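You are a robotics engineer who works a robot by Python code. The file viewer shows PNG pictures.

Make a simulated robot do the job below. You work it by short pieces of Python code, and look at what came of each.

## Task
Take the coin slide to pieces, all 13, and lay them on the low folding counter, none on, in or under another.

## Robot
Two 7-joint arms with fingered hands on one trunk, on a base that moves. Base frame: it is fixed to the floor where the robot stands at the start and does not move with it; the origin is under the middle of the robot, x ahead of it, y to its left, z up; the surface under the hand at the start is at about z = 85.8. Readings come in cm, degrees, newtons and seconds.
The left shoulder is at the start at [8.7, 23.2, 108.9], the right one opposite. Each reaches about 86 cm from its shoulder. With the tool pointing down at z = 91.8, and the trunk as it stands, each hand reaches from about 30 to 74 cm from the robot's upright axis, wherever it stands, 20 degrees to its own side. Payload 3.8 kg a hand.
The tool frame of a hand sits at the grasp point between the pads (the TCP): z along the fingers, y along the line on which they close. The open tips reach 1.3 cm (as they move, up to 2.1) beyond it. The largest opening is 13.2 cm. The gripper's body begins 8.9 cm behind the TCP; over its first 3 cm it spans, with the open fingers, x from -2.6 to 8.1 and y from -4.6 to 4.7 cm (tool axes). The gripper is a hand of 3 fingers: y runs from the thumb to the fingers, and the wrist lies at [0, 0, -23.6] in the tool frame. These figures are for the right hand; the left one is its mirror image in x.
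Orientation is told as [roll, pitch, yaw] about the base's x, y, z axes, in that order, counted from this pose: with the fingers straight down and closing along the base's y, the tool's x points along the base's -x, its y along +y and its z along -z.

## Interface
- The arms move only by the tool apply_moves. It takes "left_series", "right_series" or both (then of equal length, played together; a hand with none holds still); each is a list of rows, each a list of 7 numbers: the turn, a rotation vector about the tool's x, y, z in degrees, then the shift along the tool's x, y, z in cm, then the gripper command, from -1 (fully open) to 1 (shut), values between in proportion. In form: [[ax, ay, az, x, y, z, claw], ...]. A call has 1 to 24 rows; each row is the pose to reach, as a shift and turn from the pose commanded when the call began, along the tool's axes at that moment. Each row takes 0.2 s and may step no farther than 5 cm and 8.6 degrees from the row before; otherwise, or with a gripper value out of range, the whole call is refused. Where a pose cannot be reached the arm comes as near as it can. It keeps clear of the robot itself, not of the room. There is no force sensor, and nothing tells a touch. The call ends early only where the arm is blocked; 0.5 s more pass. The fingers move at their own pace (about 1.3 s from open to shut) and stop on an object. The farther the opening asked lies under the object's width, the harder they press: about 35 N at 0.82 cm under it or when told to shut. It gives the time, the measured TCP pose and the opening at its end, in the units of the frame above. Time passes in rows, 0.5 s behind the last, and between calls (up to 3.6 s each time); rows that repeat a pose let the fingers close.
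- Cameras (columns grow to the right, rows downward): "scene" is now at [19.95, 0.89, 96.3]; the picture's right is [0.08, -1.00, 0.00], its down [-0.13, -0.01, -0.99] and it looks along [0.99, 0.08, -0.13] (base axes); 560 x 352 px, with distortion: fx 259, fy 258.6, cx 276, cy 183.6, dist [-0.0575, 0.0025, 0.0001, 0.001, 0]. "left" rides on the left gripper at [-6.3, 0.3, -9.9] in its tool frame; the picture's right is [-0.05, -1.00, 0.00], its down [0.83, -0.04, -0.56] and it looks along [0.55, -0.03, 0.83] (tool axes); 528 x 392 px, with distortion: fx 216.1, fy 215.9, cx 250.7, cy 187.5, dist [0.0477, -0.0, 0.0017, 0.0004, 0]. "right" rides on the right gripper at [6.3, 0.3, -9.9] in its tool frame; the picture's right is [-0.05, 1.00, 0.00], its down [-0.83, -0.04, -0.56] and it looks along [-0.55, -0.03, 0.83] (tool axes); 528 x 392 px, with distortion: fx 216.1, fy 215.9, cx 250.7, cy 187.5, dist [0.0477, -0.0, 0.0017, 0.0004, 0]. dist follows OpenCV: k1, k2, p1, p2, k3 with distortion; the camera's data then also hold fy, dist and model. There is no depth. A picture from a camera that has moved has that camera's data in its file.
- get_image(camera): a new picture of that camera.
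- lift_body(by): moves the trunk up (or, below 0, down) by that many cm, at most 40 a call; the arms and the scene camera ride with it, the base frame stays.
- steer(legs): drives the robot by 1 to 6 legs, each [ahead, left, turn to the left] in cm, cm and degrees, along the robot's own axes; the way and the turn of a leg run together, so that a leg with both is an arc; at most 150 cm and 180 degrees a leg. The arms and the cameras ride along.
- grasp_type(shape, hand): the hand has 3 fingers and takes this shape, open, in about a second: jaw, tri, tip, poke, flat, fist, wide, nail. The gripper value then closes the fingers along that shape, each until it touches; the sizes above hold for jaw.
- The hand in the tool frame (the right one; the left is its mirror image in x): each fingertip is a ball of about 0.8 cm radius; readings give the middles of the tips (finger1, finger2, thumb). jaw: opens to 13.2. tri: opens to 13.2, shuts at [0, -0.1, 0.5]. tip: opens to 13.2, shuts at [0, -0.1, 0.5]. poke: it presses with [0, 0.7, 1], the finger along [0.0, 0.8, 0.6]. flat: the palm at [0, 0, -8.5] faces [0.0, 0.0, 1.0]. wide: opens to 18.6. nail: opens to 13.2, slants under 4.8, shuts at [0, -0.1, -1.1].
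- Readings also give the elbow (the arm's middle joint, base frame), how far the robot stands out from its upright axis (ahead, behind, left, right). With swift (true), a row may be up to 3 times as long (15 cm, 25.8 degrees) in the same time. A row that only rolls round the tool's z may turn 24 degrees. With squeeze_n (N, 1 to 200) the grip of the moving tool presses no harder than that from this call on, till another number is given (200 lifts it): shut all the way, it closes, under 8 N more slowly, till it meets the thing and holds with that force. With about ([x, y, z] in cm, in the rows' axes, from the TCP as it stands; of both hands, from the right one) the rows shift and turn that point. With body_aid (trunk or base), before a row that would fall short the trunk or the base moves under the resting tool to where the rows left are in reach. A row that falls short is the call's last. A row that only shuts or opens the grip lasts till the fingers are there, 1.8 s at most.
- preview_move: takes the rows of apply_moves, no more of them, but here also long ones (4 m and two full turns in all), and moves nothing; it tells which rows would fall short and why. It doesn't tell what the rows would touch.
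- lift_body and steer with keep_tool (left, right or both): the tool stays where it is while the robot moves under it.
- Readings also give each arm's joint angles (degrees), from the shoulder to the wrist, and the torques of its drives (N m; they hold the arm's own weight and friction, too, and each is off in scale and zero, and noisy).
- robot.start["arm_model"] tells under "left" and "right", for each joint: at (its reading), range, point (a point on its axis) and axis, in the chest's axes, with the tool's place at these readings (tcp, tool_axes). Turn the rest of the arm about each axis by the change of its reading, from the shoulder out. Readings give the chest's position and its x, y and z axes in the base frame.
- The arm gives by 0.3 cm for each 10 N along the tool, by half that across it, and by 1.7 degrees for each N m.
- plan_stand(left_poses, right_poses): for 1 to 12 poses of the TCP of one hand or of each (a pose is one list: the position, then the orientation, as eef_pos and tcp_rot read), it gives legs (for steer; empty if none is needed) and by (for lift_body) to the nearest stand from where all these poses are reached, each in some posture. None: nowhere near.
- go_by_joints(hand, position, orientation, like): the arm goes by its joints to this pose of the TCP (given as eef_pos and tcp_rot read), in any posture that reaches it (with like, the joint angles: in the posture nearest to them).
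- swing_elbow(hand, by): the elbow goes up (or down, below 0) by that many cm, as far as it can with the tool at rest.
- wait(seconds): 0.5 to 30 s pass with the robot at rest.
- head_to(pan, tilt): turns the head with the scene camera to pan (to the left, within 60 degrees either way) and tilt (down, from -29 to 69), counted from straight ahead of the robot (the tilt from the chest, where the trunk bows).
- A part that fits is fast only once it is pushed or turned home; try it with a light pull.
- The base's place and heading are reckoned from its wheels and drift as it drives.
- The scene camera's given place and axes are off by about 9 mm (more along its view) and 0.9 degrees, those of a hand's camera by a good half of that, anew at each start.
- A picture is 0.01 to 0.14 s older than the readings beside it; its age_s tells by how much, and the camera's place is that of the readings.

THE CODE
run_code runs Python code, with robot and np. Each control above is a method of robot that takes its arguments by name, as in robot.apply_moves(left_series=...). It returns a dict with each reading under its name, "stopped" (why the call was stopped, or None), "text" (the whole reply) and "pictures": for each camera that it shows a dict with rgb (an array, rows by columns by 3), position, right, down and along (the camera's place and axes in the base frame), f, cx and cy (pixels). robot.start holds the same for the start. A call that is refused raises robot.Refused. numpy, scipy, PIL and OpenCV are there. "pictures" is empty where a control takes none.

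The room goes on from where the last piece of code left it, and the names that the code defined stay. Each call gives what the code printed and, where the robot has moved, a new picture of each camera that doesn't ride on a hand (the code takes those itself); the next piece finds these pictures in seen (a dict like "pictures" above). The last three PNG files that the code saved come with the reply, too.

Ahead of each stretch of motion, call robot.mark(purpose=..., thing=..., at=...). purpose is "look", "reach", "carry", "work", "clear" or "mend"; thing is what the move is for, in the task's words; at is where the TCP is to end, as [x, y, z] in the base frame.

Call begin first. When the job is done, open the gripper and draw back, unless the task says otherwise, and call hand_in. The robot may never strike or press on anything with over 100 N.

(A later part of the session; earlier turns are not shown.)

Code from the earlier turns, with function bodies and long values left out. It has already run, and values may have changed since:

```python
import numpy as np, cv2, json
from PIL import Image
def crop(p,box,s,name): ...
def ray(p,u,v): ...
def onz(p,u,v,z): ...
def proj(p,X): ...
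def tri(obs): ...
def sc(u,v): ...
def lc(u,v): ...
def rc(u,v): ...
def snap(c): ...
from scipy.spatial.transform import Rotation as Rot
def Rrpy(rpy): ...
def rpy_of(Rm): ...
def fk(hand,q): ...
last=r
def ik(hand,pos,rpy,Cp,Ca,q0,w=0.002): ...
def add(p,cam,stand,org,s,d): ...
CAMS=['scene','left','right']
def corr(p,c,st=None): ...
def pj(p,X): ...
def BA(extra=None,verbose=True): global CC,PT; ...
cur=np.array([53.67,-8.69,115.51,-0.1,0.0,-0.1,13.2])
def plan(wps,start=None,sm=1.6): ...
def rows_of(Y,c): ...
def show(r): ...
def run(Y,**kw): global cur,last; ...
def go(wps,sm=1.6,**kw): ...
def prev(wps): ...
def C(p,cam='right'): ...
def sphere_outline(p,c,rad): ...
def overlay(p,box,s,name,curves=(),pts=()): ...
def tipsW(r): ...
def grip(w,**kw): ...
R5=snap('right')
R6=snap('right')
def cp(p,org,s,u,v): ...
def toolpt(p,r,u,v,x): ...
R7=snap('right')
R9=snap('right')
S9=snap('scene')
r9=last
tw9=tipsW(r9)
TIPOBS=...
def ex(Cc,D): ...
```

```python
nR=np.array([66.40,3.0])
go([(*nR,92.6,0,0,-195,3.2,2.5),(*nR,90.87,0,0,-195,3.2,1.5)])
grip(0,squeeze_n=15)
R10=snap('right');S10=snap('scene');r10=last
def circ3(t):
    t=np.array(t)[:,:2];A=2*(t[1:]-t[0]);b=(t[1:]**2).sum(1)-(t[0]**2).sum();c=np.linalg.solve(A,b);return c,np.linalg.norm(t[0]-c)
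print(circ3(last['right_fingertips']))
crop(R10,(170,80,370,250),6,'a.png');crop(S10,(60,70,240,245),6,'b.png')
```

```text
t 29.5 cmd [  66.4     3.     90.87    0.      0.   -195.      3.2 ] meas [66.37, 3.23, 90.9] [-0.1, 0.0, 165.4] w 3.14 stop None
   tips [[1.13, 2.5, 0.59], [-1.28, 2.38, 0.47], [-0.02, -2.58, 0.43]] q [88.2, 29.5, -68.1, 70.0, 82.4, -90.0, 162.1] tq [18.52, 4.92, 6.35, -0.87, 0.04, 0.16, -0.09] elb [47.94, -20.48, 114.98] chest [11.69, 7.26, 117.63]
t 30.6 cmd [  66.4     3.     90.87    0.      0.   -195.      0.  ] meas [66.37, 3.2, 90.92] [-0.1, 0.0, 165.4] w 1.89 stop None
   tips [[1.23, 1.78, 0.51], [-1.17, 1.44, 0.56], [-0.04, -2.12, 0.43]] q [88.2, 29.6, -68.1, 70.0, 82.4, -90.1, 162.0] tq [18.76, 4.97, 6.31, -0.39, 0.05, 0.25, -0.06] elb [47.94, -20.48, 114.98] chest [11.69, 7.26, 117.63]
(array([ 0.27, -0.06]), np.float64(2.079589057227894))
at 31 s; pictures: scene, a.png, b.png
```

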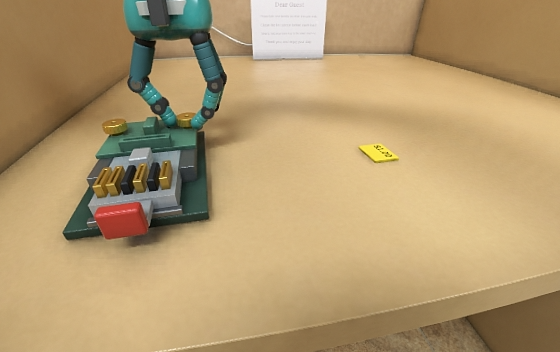

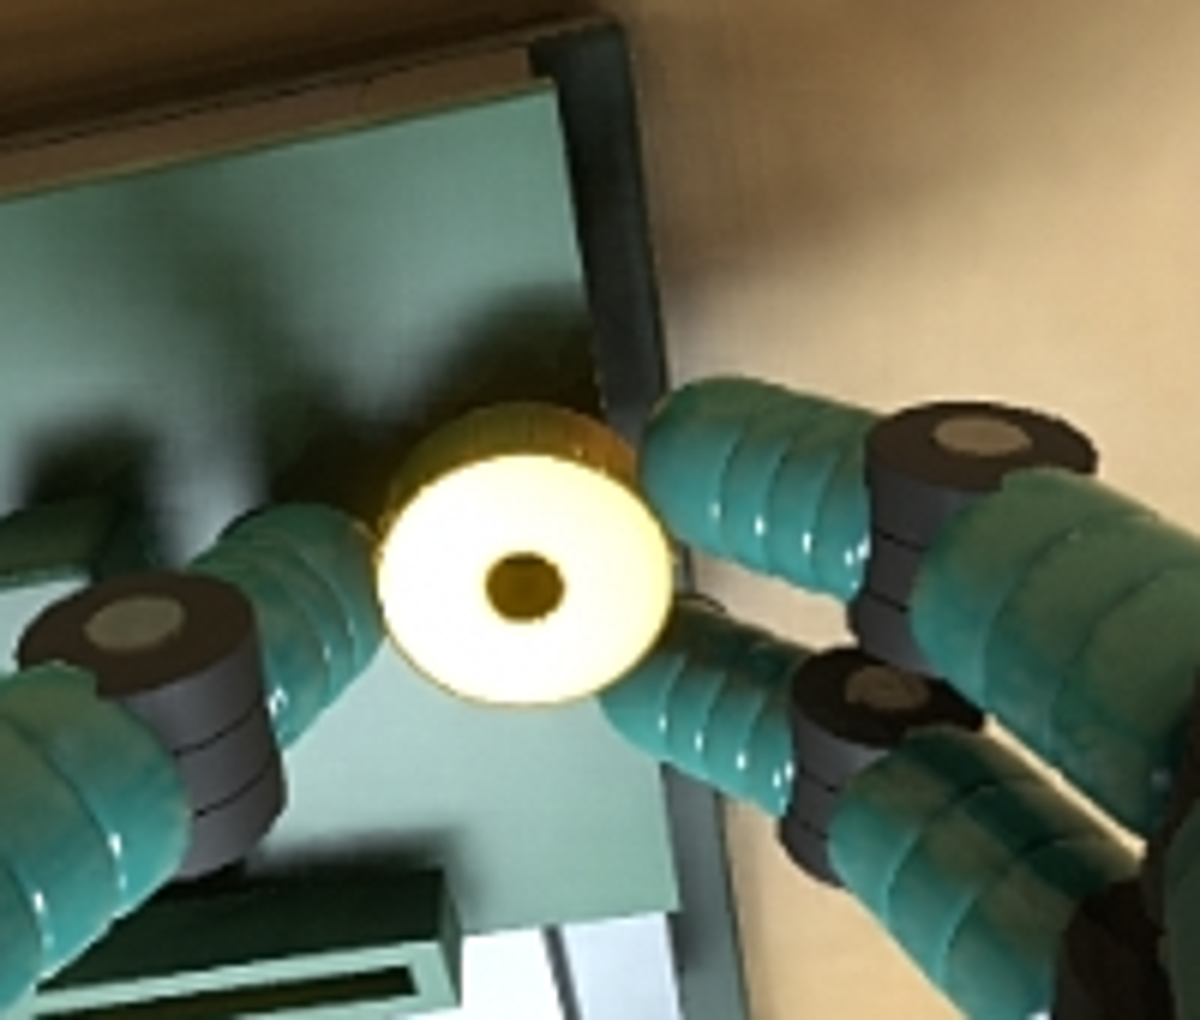

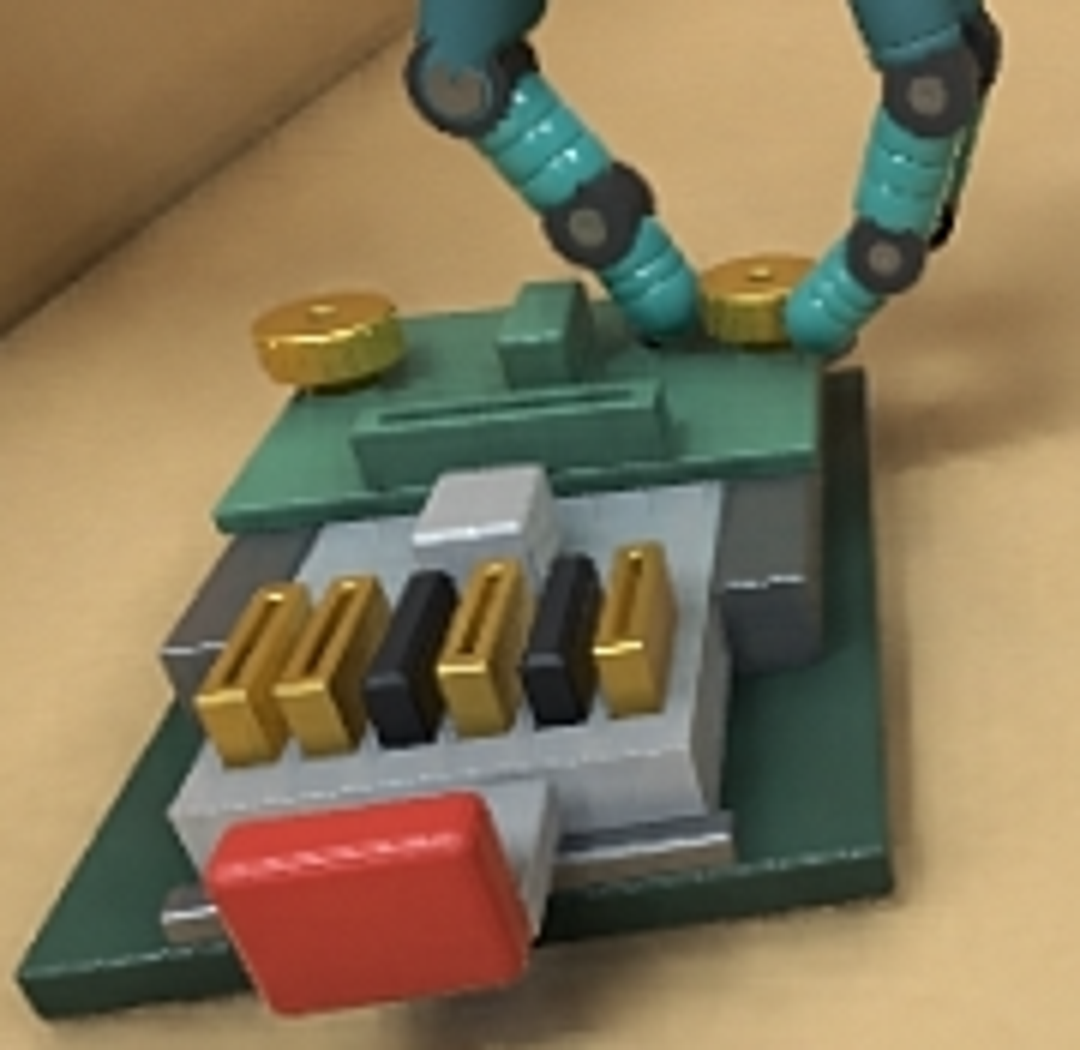

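```python
def toolz(p,r,u,v,z):
    o,d=ray(p,u,v);Rm=Rrpy(r['right_tcp_rot']);o=Rm.T@(o-r['right_eef_pos']);d=Rm.T@d;return o+d*(z-o[2])/d[2]
print(toolz(C(R10),r10,*cp(0,(170,80),6,525,587)[1:],0.03))
def turn(total,ab,step=20,rise=0.0,dry=False):
    global cur,last
    n=int(np.ceil(abs(total)/step))+1
    inc=np.ones(n);inc[0]=inc[-1]=0.5;fr=np.cumsum(inc)/inc.sum()
    g=float(np.clip(1-cur[6]/6.6,-1,1))
    rows=[[0,0,float(-total*f),0,0,float(-rise*f),g] for f in fr]
    if dry: print(robot.preview_move(right_series=rows,about=[ab[0],ab[1],0])['text']);return
    r=robot.apply_moves(right_series=rows,about=[ab[0],ab[1],0]);last=r
    a=np.array([ab[0],ab[1],0]);c=cur[:3]+Rrpy(cur[3:6])@a;cur=cur.copy();cur[5]+=total;cur[:3]=c-Rrpy(cur[3:6])@a;cur[2]+=rise
    show(r)
    if r['stopped']: print(r['text']);raise RuntimeError('stopped')
    return r
ab=(0.18,-0.07)
turn(320,ab,20,0.2,dry=True)
robot.mark(purpose="work",thing="right thumb nut",at=[66.5,3.0,90.9])
turn(60,ab,12)
R11=snap('right');S11=snap('scene');r11=last
crop(R11,(170,80,370,250),6,'a.png');crop(S11,(60,70,240,245),6,'b.png')
```

```text
[0.35 0.13 0.03]
every row is in reach
right fingertips at the last pose, as now bent (base frame): [[65.6, 1.2, 90.6], [64.5, 3.4, 90.5], [68.1, 4.4, 90.7]]
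t 32.2 cmd [  66.51    2.84   90.87    0.      0.   -135.      0.  ] meas [66.34, 2.81, 91.02] [-0.2, 0.3, -135.0] w 1.78 stop None
   tips [[1.2, 1.72, 0.49], [-1.16, 1.32, 0.54], [-0.02, -1.97, 0.36]] q [88.8, 30.4, -69.4, 70.7, 83.5, -88.9, 102.6] tq [18.99, 5.22, 6.99, -0.76, -0.06, 0.29, -0.12] elb [47.86, -20.74, 115.37] chest [11.77, 7.26, 117.68]
at 32 s; pictures: scene, a.png, b.png
```

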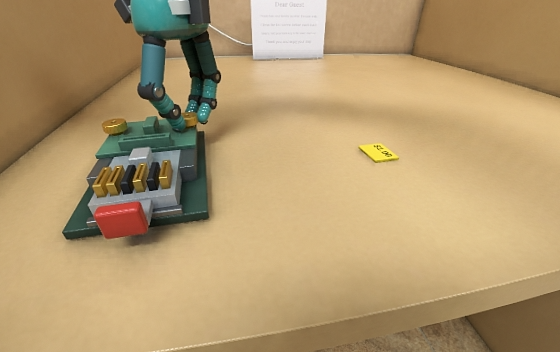

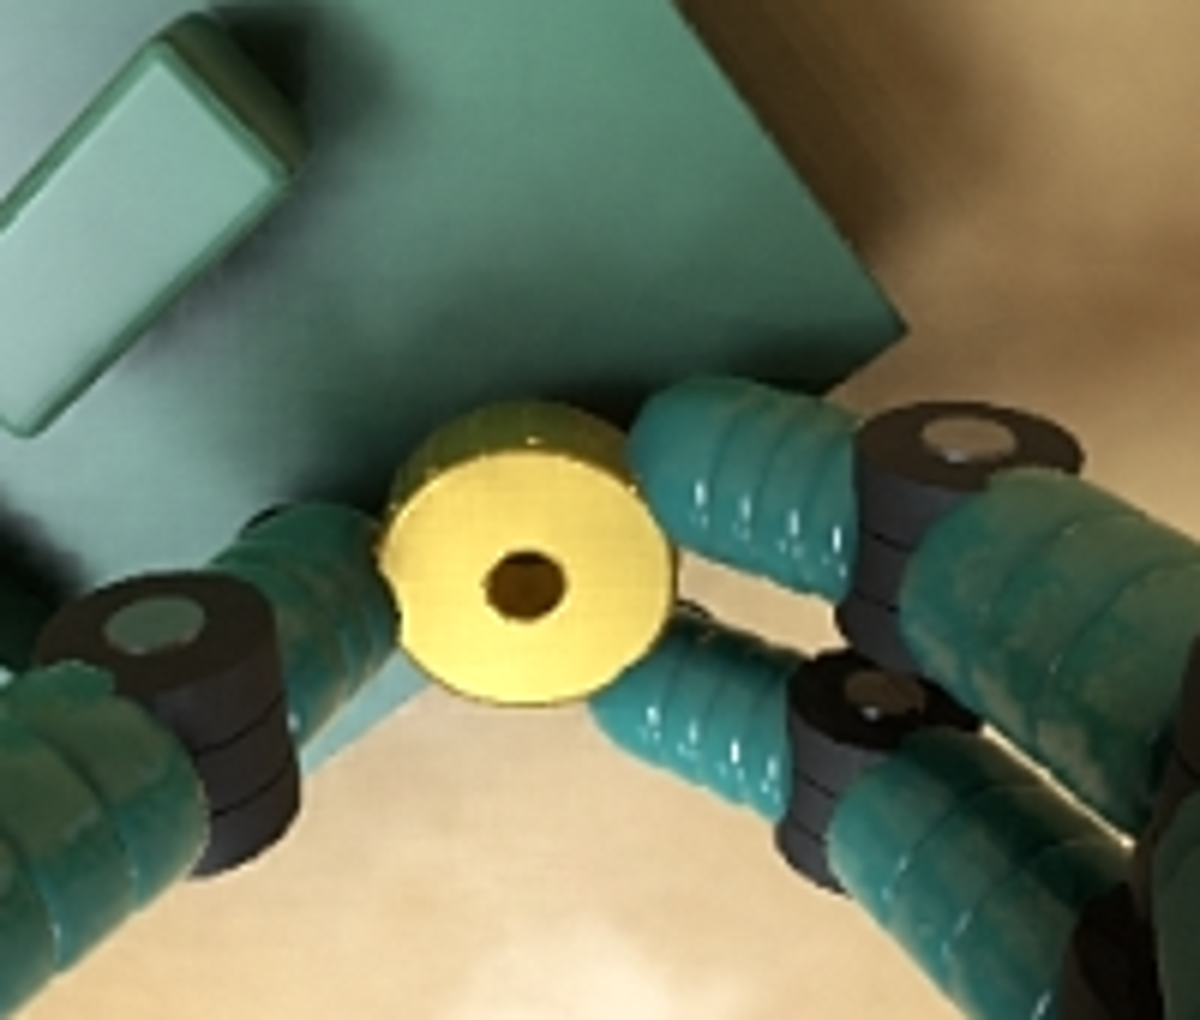

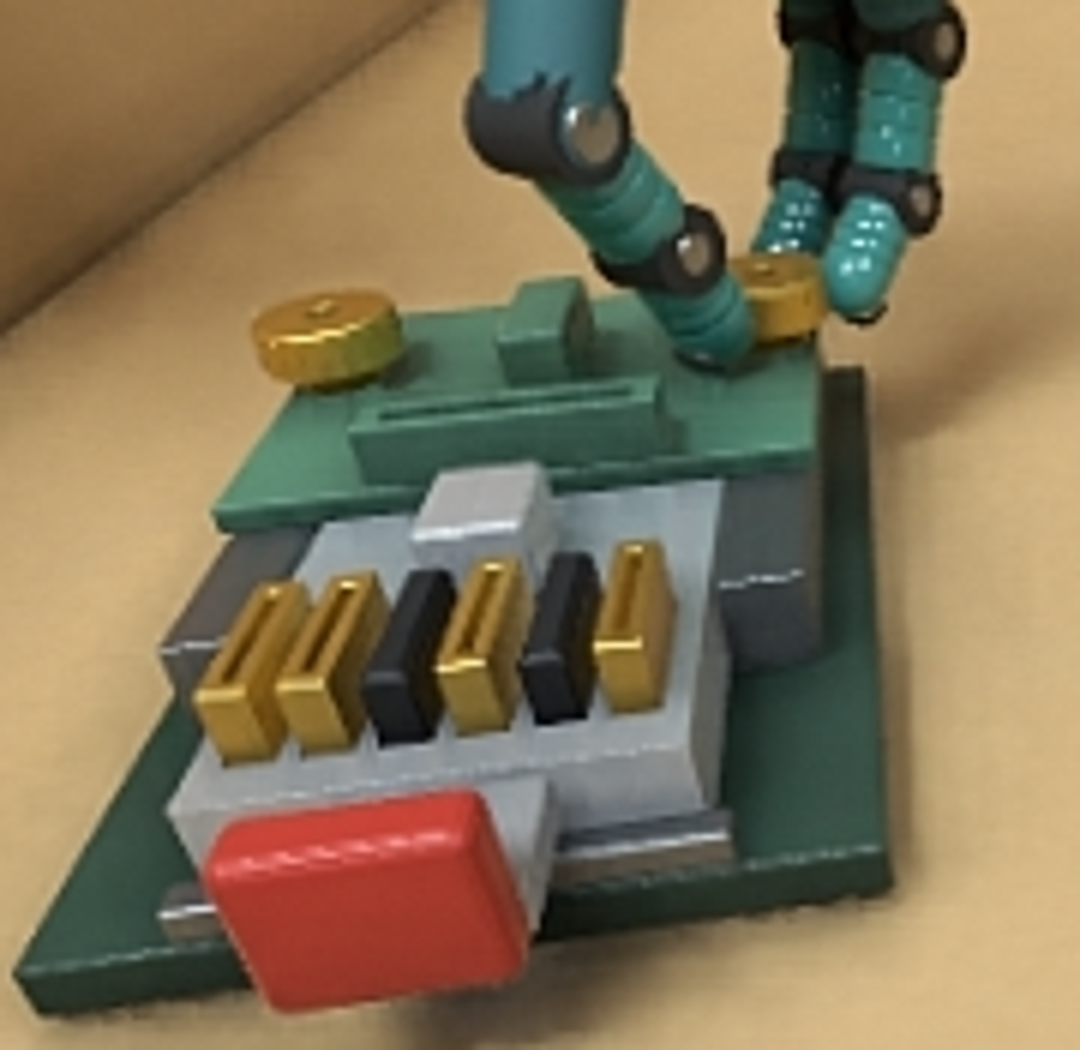

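```python
ab=(0.28,0.0)
turn(268,ab,21,0.15)
R12=snap('right');S12=snap('scene');r12=last
crop(R12,(170,80,370,250),6,'a.png');crop(S12,(60,70,240,245),6,'b.png')
```

```text
t 35.8 cmd [ 66.52   3.25  91.02   0.     0.   133.     0.  ] meas [66.39, 3.21, 91.15] [-0.1, -0.2, 133.1] w 1.74 stop None
   tips [[1.2, 1.72, 0.49], [-1.16, 1.32, 0.54], [0.04, -1.93, 0.42]] q [91.5, 30.4, -73.9, 69.8, 87.2, -86.3, -165.3] tq [20.45, 5.17, 7.2, -1.45, -0.19, 0.34, -0.05] elb [47.95, -19.99, 116.63] chest [11.74, 7.27, 117.72]
at 36 s; pictures: scene, a.png, b.png
```

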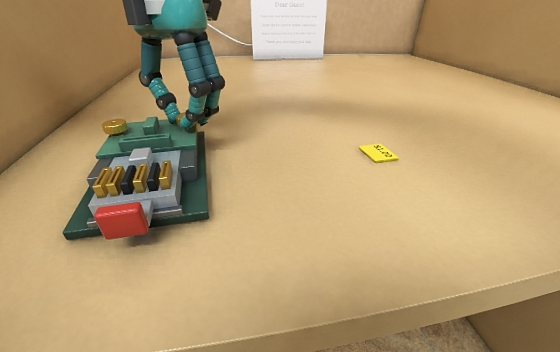

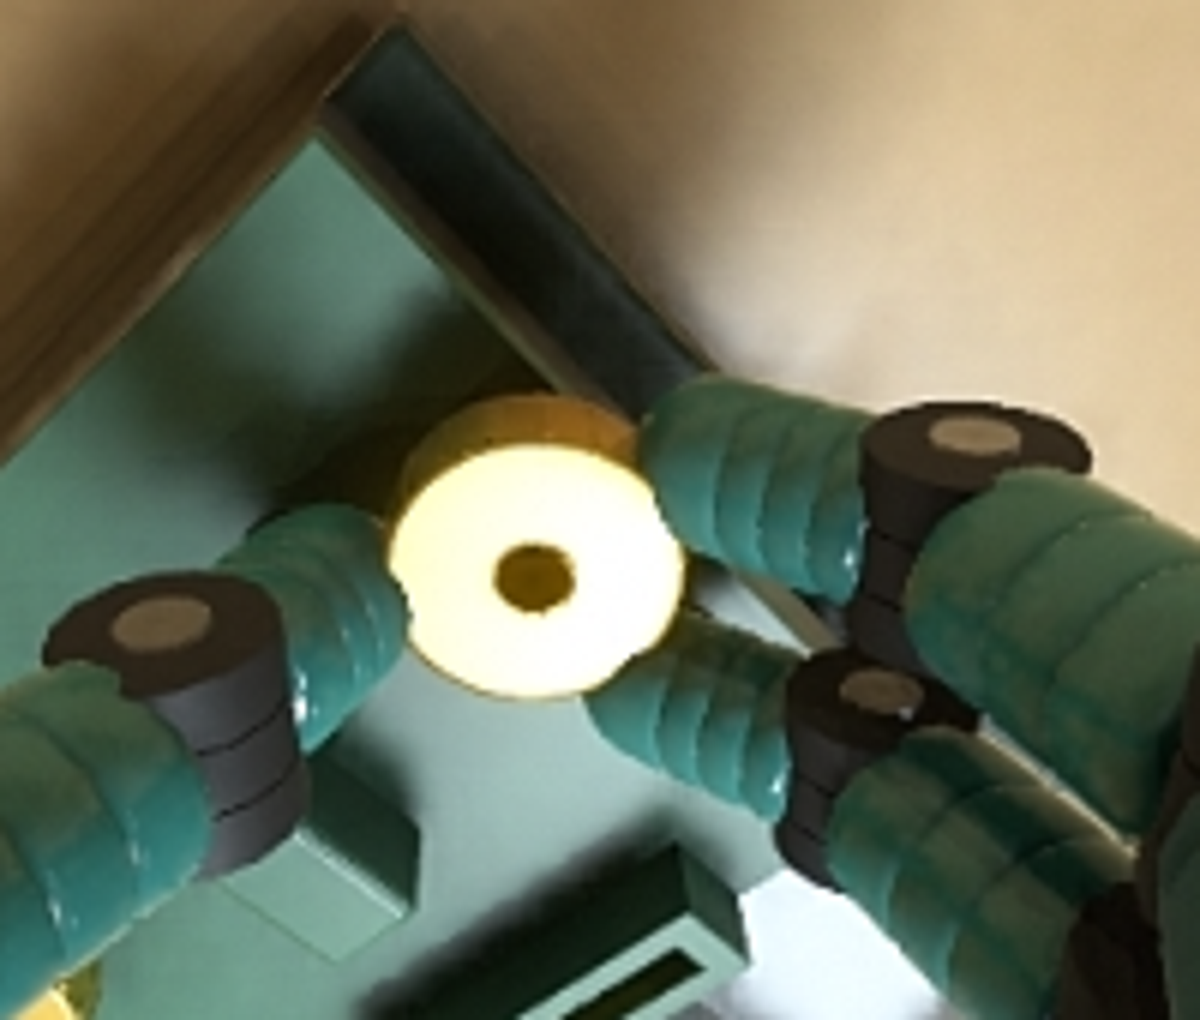

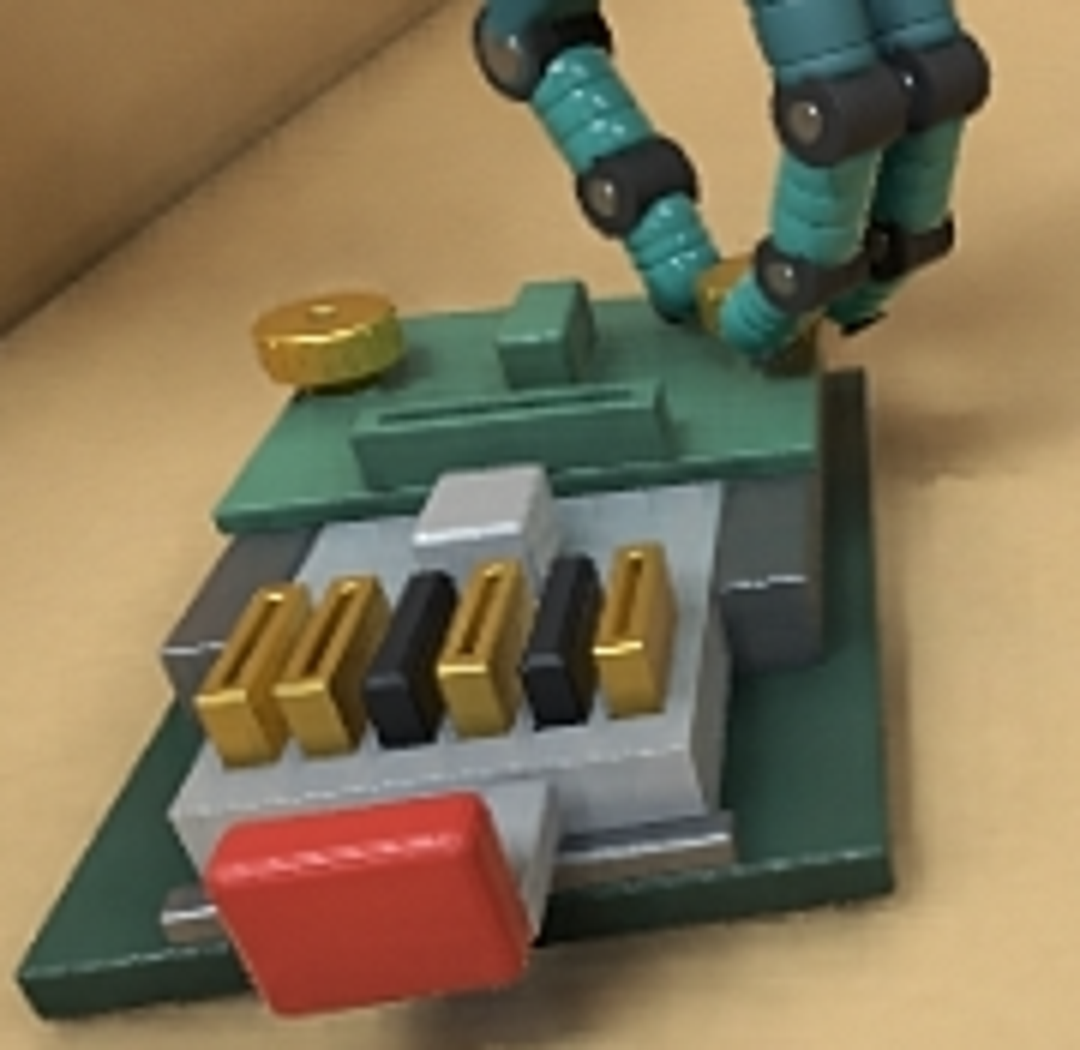

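```python
y=cur.copy();y[2]+=0.2;y2=cur.copy();y2[2]+=0.4
run([y,y2])
R13=snap('right');S13=snap('scene');r13=last
crop(R13,(170,80,370,250),6,'a.png');crop(S13,(60,70,240,245),6,'b.png')
def side(ps,box,s,name):
    ims=[Image.fromarray(p['rgb']).crop(box).resize(((box[2]-box[0])*s,(box[3]-box[1])*s),Image.BICUBIC) for p in ps]
    Image.fromarray(np.hstack([np.array(i) for i in ims])).save(name)
side([S9,S12,S13],(165,100,215,145),10,'c.png')
```

```text
t 36.7 cmd [ 66.52   3.25  91.42   0.     0.   133.     0.  ] meas [66.39, 3.41, 91.16] [-0.1, -0.2, 133.1] w 1.64 stop None
   tips [[1.2, 1.72, 0.49], [-1.16, 1.32, 0.54], [0.04, -1.93, 0.42]] q [91.6, 30.6, -73.7, 70.1, 87.3, -86.6, -165.1] tq [24.23, 7.25, 9.65, -1.41, -0.29, 0.07, -0.09] elb [48.49, -20.23, 116.44] chest [11.81, 7.28, 117.71]
at 37 s; pictures: scene, a.png, b.png, c.png
```

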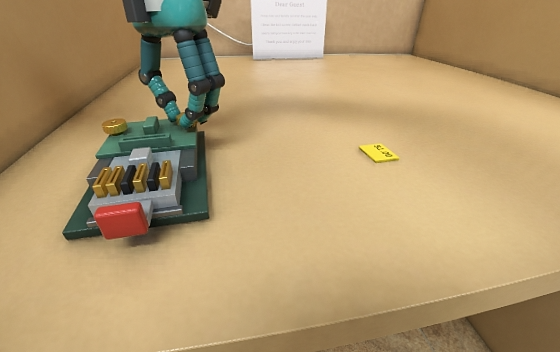

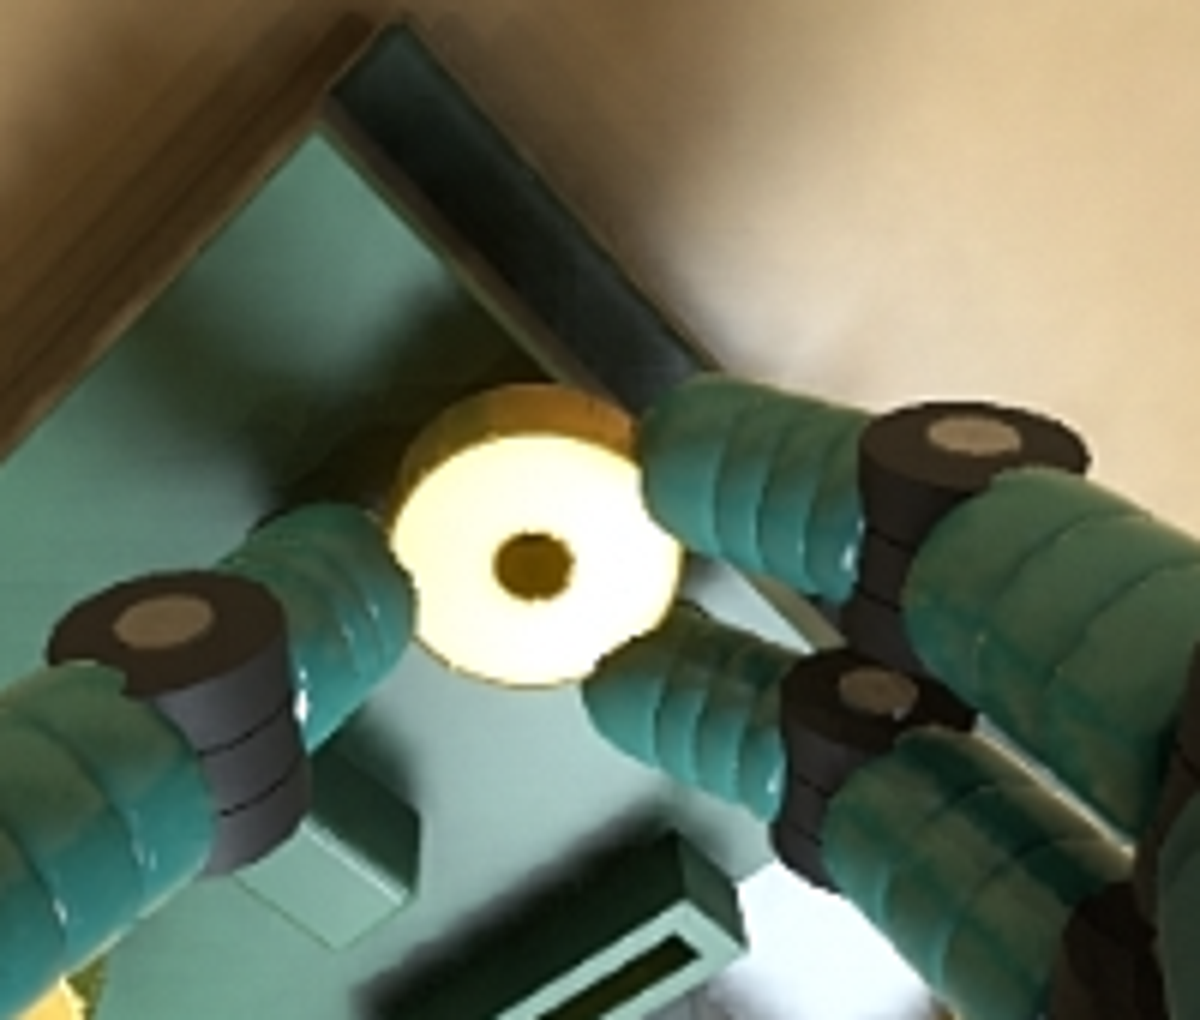

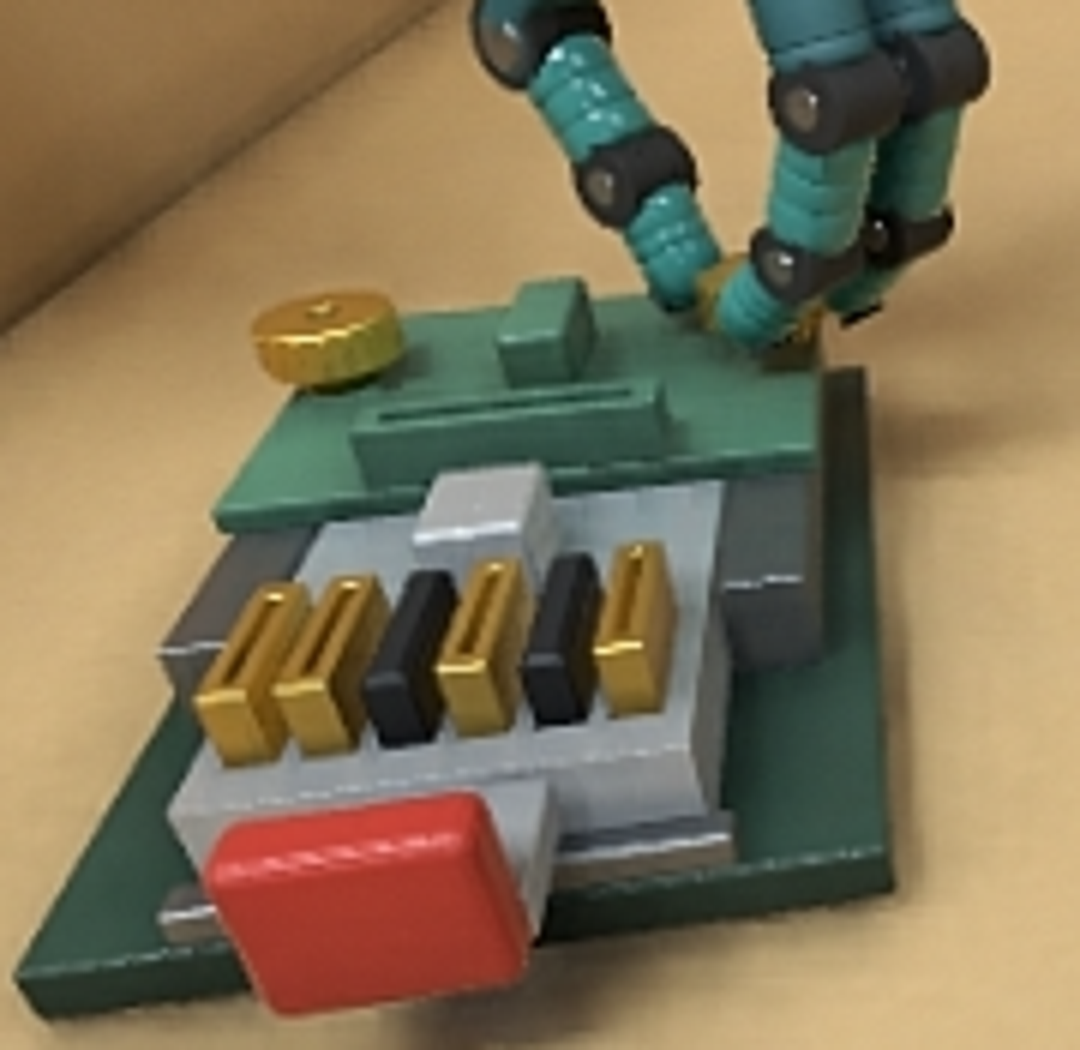

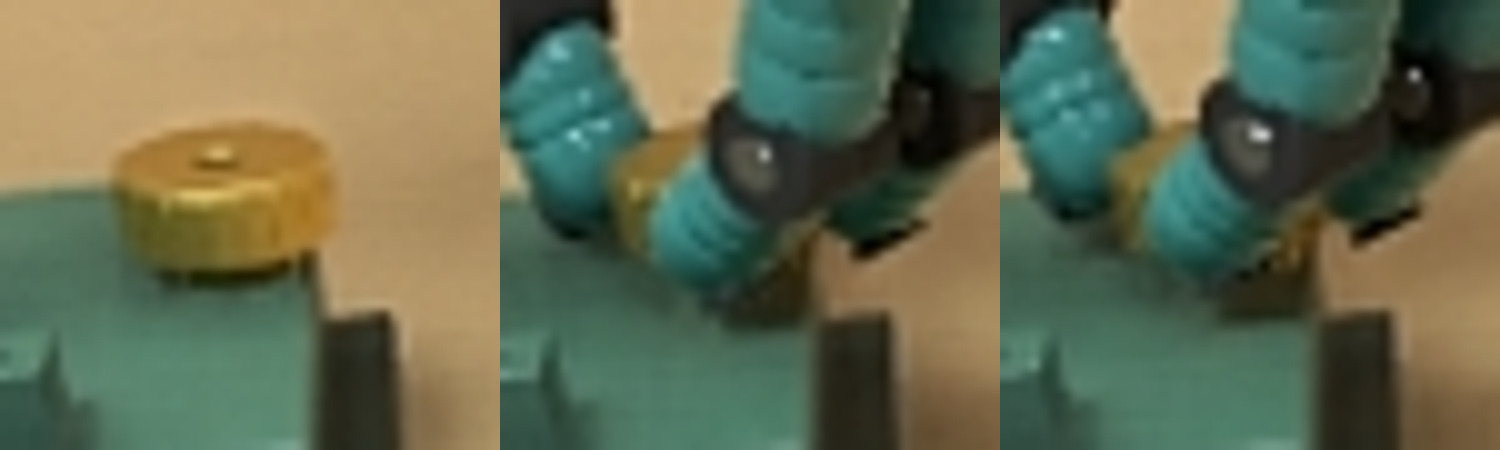

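```python
def rewind(c,yaw1,z1,w=3.1,hump=1.0,ab=(0.0,0.1),step=23):
    # roll back with open fingers, a small hop over the nut, ending centred on c
    a=np.array([ab[0],ab[1],0]);tot=yaw1-cur[5]
    n=int(np.ceil(abs(tot)/step))+1
    inc=np.ones(n);inc[0]=inc[-1]=0.5;fr=np.cumsum(inc)/inc.sum()
    c0=(cur[:3]+Rrpy(cur[3:6])@a)[:2];Y=[]
    for f in fr:
        k=min(1,f*3);cc=c0+(np.array(c)-c0)*k;yaw=cur[5]+tot*f
        h=hump*min(1,f*5,(1-f)*5)
        p=np.r_[cc,cur[2]+(z1-cur[2])*f+h]-Rrpy([0,0,yaw])@a
        Y.append([*p,0,0,yaw,w])
    return np.array(Y)
grip(3.1)
nR=np.array([66.6,2.95])
Y=rewind(nR,-196,90.7)
print(robot.preview_move(right_series=rows_of(Y,cur))['text'])
run(Y)
R14=snap('right');S14=snap('scene');r14=last
crop(R14,(170,80,370,250),6,'a.png');side([S9,S10,S14],(165,100,215,145),10,'c.png')
```

```text
t 37.8 cmd [ 66.52   3.25  91.42   0.     0.   133.     3.1 ] meas [66.37, 3.39, 91.53] [-0.1, -0.1, 133.1] w 3.03 stop None
   tips [[1.28, 2.44, 0.61], [-1.15, 2.32, 0.45], [-0.02, -2.37, 0.47]] q [91.8, 30.6, -73.6, 70.0, 87.5, -86.8, -165.2] tq [18.2, 4.66, 6.23, -0.92, 0.1, 0.14, -0.04] elb [48.11, -20.39, 116.83] chest [11.72, 7.27, 117.72]
right hand would fall short: row 9, 10, 11, 12, 13, 14, 15, 16 (row 9: joint 7 at its end (1 is at the shoulder); short by 0.1 cm and 167.0 degrees; another posture of the arm reaches the last pose; with body_aid the robot looks for a place from which the rows are in reach)
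right fingertips at the last pose, as now bent (base frame): [[67.0, 0.5, 90.2], [64.7, 1.2, 90.3], [67.2, 5.4, 90.4]]
Traceback (most recent call last):
  File "code26", line 18, in <module>
    run(Y)
    ~~~^^^
  File "code11", line 29, in run
    r=robot.apply_moves(right_series=rows_of(Y[i:i+24],cur),**kw);last=r
Refused: row 2 steps farther than a row can; nothing moved
at 38 s; pictures: scene
```

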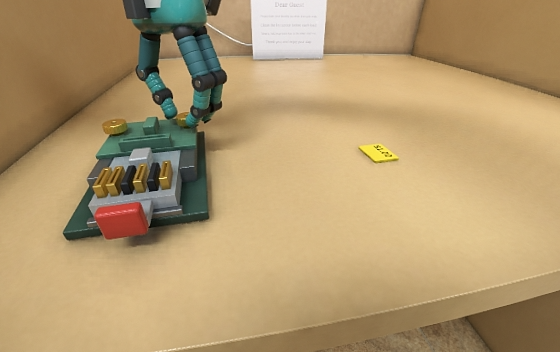

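```python
def rows_of(Y,c):
    Rc=Rrpy(c[3:6]);out=[];pv=np.zeros(3)
    for y in Y:
        v=np.degrees(Rot.from_matrix(Rc.T@Rrpy(y[3:6])).as_rotvec());n=np.linalg.norm(v)
        if n>1e-6:
            v2=v*(n-360)/n
            if np.linalg.norm(v2-pv)<np.linalg.norm(v-pv): v=v2
        pv=v
        out.append([*v,*(Rc.T@(y[:3]-c[:3])),float(np.clip(1-y[6]/6.6,-1,1))])
    return [[float(v) for v in o] for o in out]
S13b=snap('scene');R13b=snap('right')
t=robot.preview_move(right_series=rows_of(Y,cur))['text'];print(t)
assert 'every row' in t
run(Y,swift=True)
R14=snap('right');S14=snap('scene');r14=last
crop(R14,(170,80,370,250),6,'a.png');side([S9,S10,S14],(165,100,215,145),10,'c.png')
```

```text
every row is in reach
right fingertips at the last pose, as now bent (base frame): [[67.0, 0.5, 90.2], [64.7, 1.2, 90.3], [67.2, 5.4, 90.4]]
t 41.9 cmd [  66.63    3.05   90.7     0.      0.   -196.      3.1 ] meas [66.46, 3.28, 90.76] [-0.1, 0.0, 164.1] w 3.06 stop None
   tips [[1.28, 2.44, 0.61], [-1.15, 2.32, 0.45], [-0.02, -2.37, 0.47]] q [88.6, 29.5, -69.4, 69.4, 83.1, -89.0, 163.0] tq [18.39, 4.66, 6.24, -0.99, 0.01, 0.15, -0.11] elb [47.72, -20.58, 115.07] chest [11.67, 7.43, 117.73]
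at 42 s; pictures: scene, a.png, c.png
```

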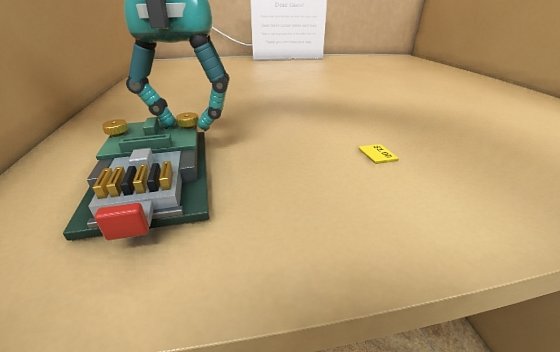

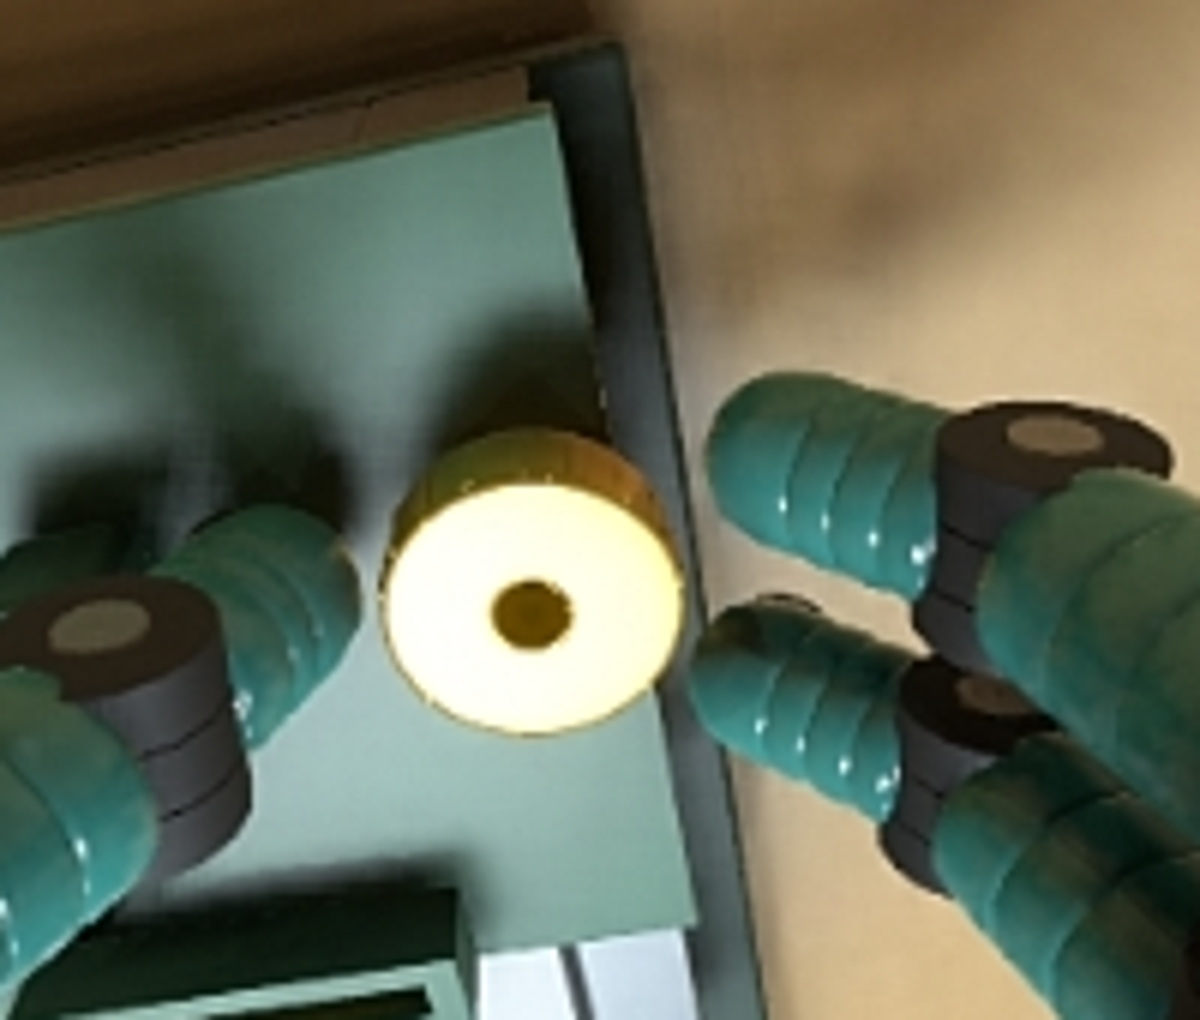

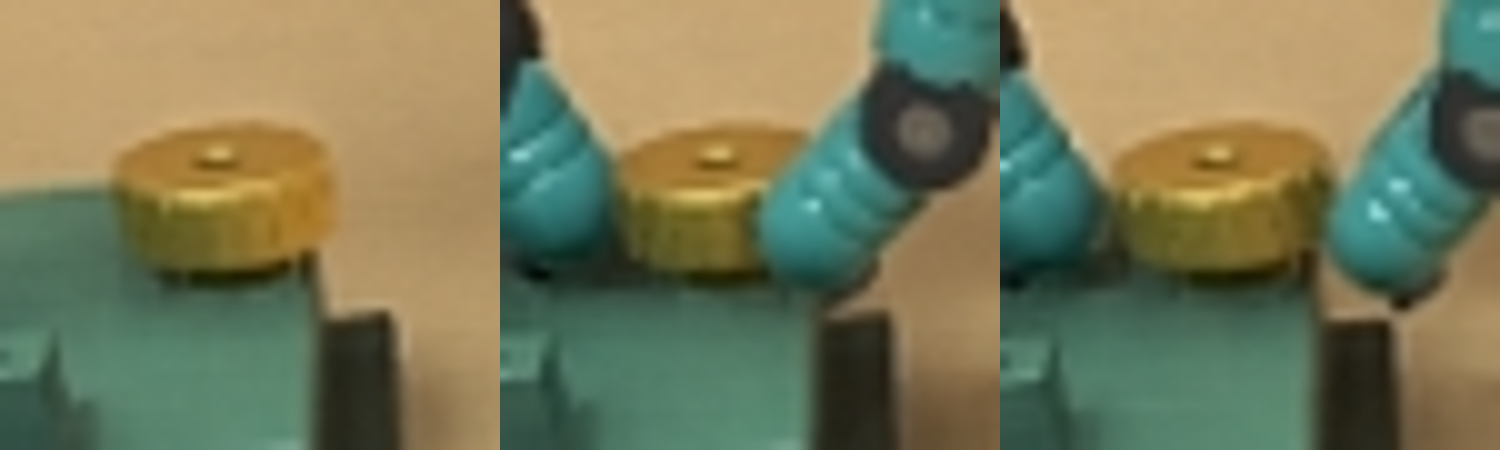

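```python
def shift(pa,pb,box,srch=8):
    k=8
    A=cv2.resize(pa['rgb'].astype(np.float32),None,fx=k,fy=k,interpolation=cv2.INTER_CUBIC)[box[1]*k:box[3]*k,box[0]*k:box[2]*k]
    B=cv2.resize(pb['rgb'][box[1]-srch:box[3]+srch,box[0]-srch:box[2]+srch].astype(np.float32),None,fx=k,fy=k,interpolation=cv2.INTER_CUBIC)
    m=cv2.matchTemplate(B,A,cv2.TM_CCOEFF_NORMED);_,v,_,l=cv2.minMaxLoc(m);return np.round([l[0]/k-srch,l[1]/k-srch,v],2)
def nutrise(Sx,box=(179,110,196,124)):
    a=shift(S9,Sx,box);b=shift(S9,Sx,(100,150,200,200));c=shift(S9,Sx,(190,128,212,150));print('nut',a,'device',b,c,'rise cm',round((b[1]-a[1])/7.0,2))
nutrise(S10,(180,110,191,122));nutrise(S14)
grip(0,squeeze_n=12);print(circ3(last['right_fingertips']))
R15=snap('right');print(toolz(C(R14),r14,*cp(0,(170,80),6,532,615)[1:],-0.25))
```

```text
nut [-0.25  0.    0.96] device [-0.12  0.    1.  ] [0.   0.38 0.93] rise cm 0.0
nut [-0.5   0.    0.91] device [0.12 0.75 0.99] [0.12 1.12 0.93] rise cm 0.11
t 43.0 cmd [  66.63    3.05   90.7     0.      0.   -196.      0.  ] meas [66.48, 3.3, 90.74] [-0.1, -0.1, 164.1] w 2.02 stop None
   tips [[1.2, 1.78, 0.51], [-1.17, 1.66, 0.56], [0.04, -1.99, 0.37]] q [88.6, 29.5, -69.4, 69.5, 83.1, -89.0, 163.0] tq [18.67, 4.76, 6.34, -1.4, 0.01, 0.01, -0.06] elb [47.72, -20.58, 115.07] chest [11.69, 7.44, 117.73]
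(array([0.1 , 0.06]), np.float64(2.0460769024979997))
[ 0.39  0.12 -0.25]
at 43 s; pictures: scene
```

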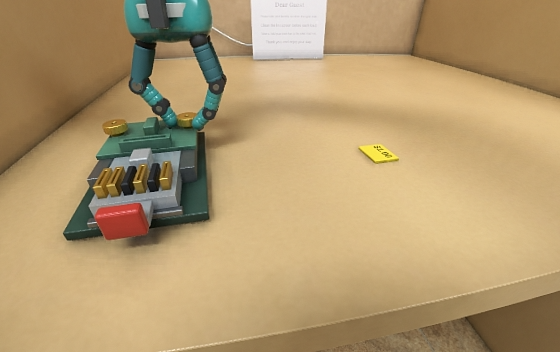

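```python
turn(330,(0.12,0.08),23,0.28)
R16=snap('right');S16=snap('scene')
side([R15,R16],(200,120,320,230),6,'a.png')
```

```text
t 46.7 cmd [ 66.7    3.08  90.98   0.     0.   134.     0.  ] meas [66.6, 3.12, 90.98] [0.1, -0.1, 134.6] w 1.96 stop None
   tips [[1.2, 1.78, 0.51], [-1.28, 1.48, 0.43], [0.03, -1.97, 0.41]] q [92.4, 30.6, -75.5, 69.4, 88.5, -85.4, -167.2] tq [20.43, 7.39, 6.57, -2.03, -0.27, -0.43, -0.11] elb [48.32, -20.26, 116.92] chest [11.79, 7.3, 117.74]
at 47 s; pictures: scene, a.png
```

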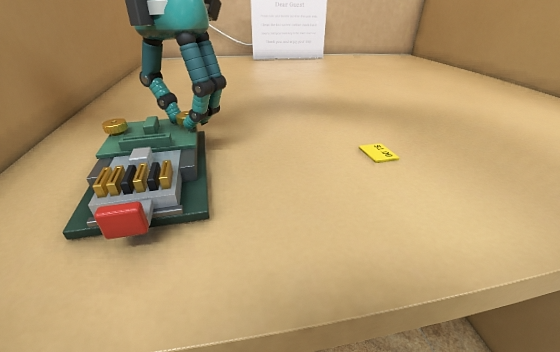

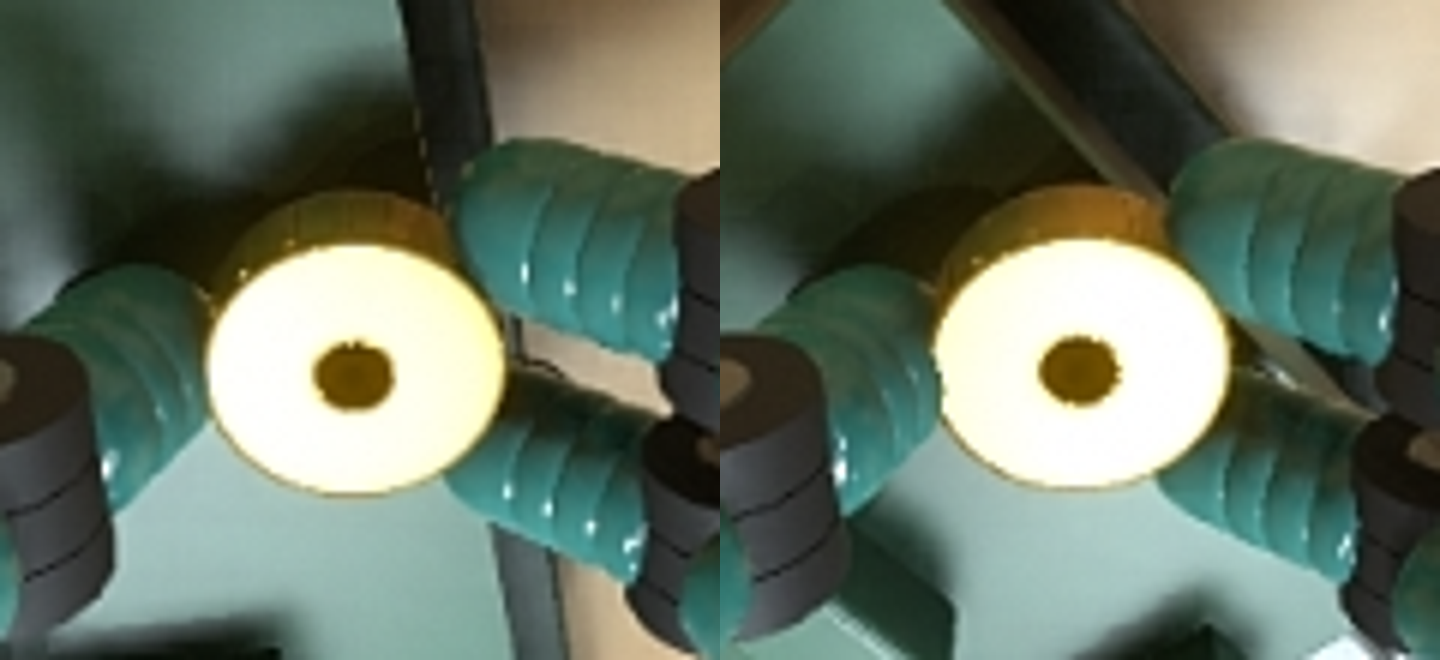

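```python
def force(r,base):
    q=np.array(r['right_joint angles']);Ca=np.array(r['chest axes']).T
    p0=fk('right',q)[0];J=np.array([(Ca@(fk('right',q+np.eye(7)[i]*0.1)[0]-p0))/np.radians(0.1)/100 for i in range(7)])
    d=np.array(r['right_joint torques'])-base;w=1/np.array([.3,.3,.2,.3,.08,.08,.05])
    return np.linalg.lstsq(J*w[:,None],d*w,rcond=None)[0]
base=np.array([18.4,4.75,6.35,-1.0,0.04,0.14,-0.05])
for k in (r10,r11,r12,r13,r14,last): print(force(k,base))
```

```text
[0.15 0.28 0.27]
[0.66 0.23 1.32]
[1.32 0.2  2.9 ]
[ 1.12 -1.17 11.55]
[ 0.1   0.02 -0.23]
[ 0.1  -3.25  4.42]
at 47 s; pictures: none, as the robot has not moved
```

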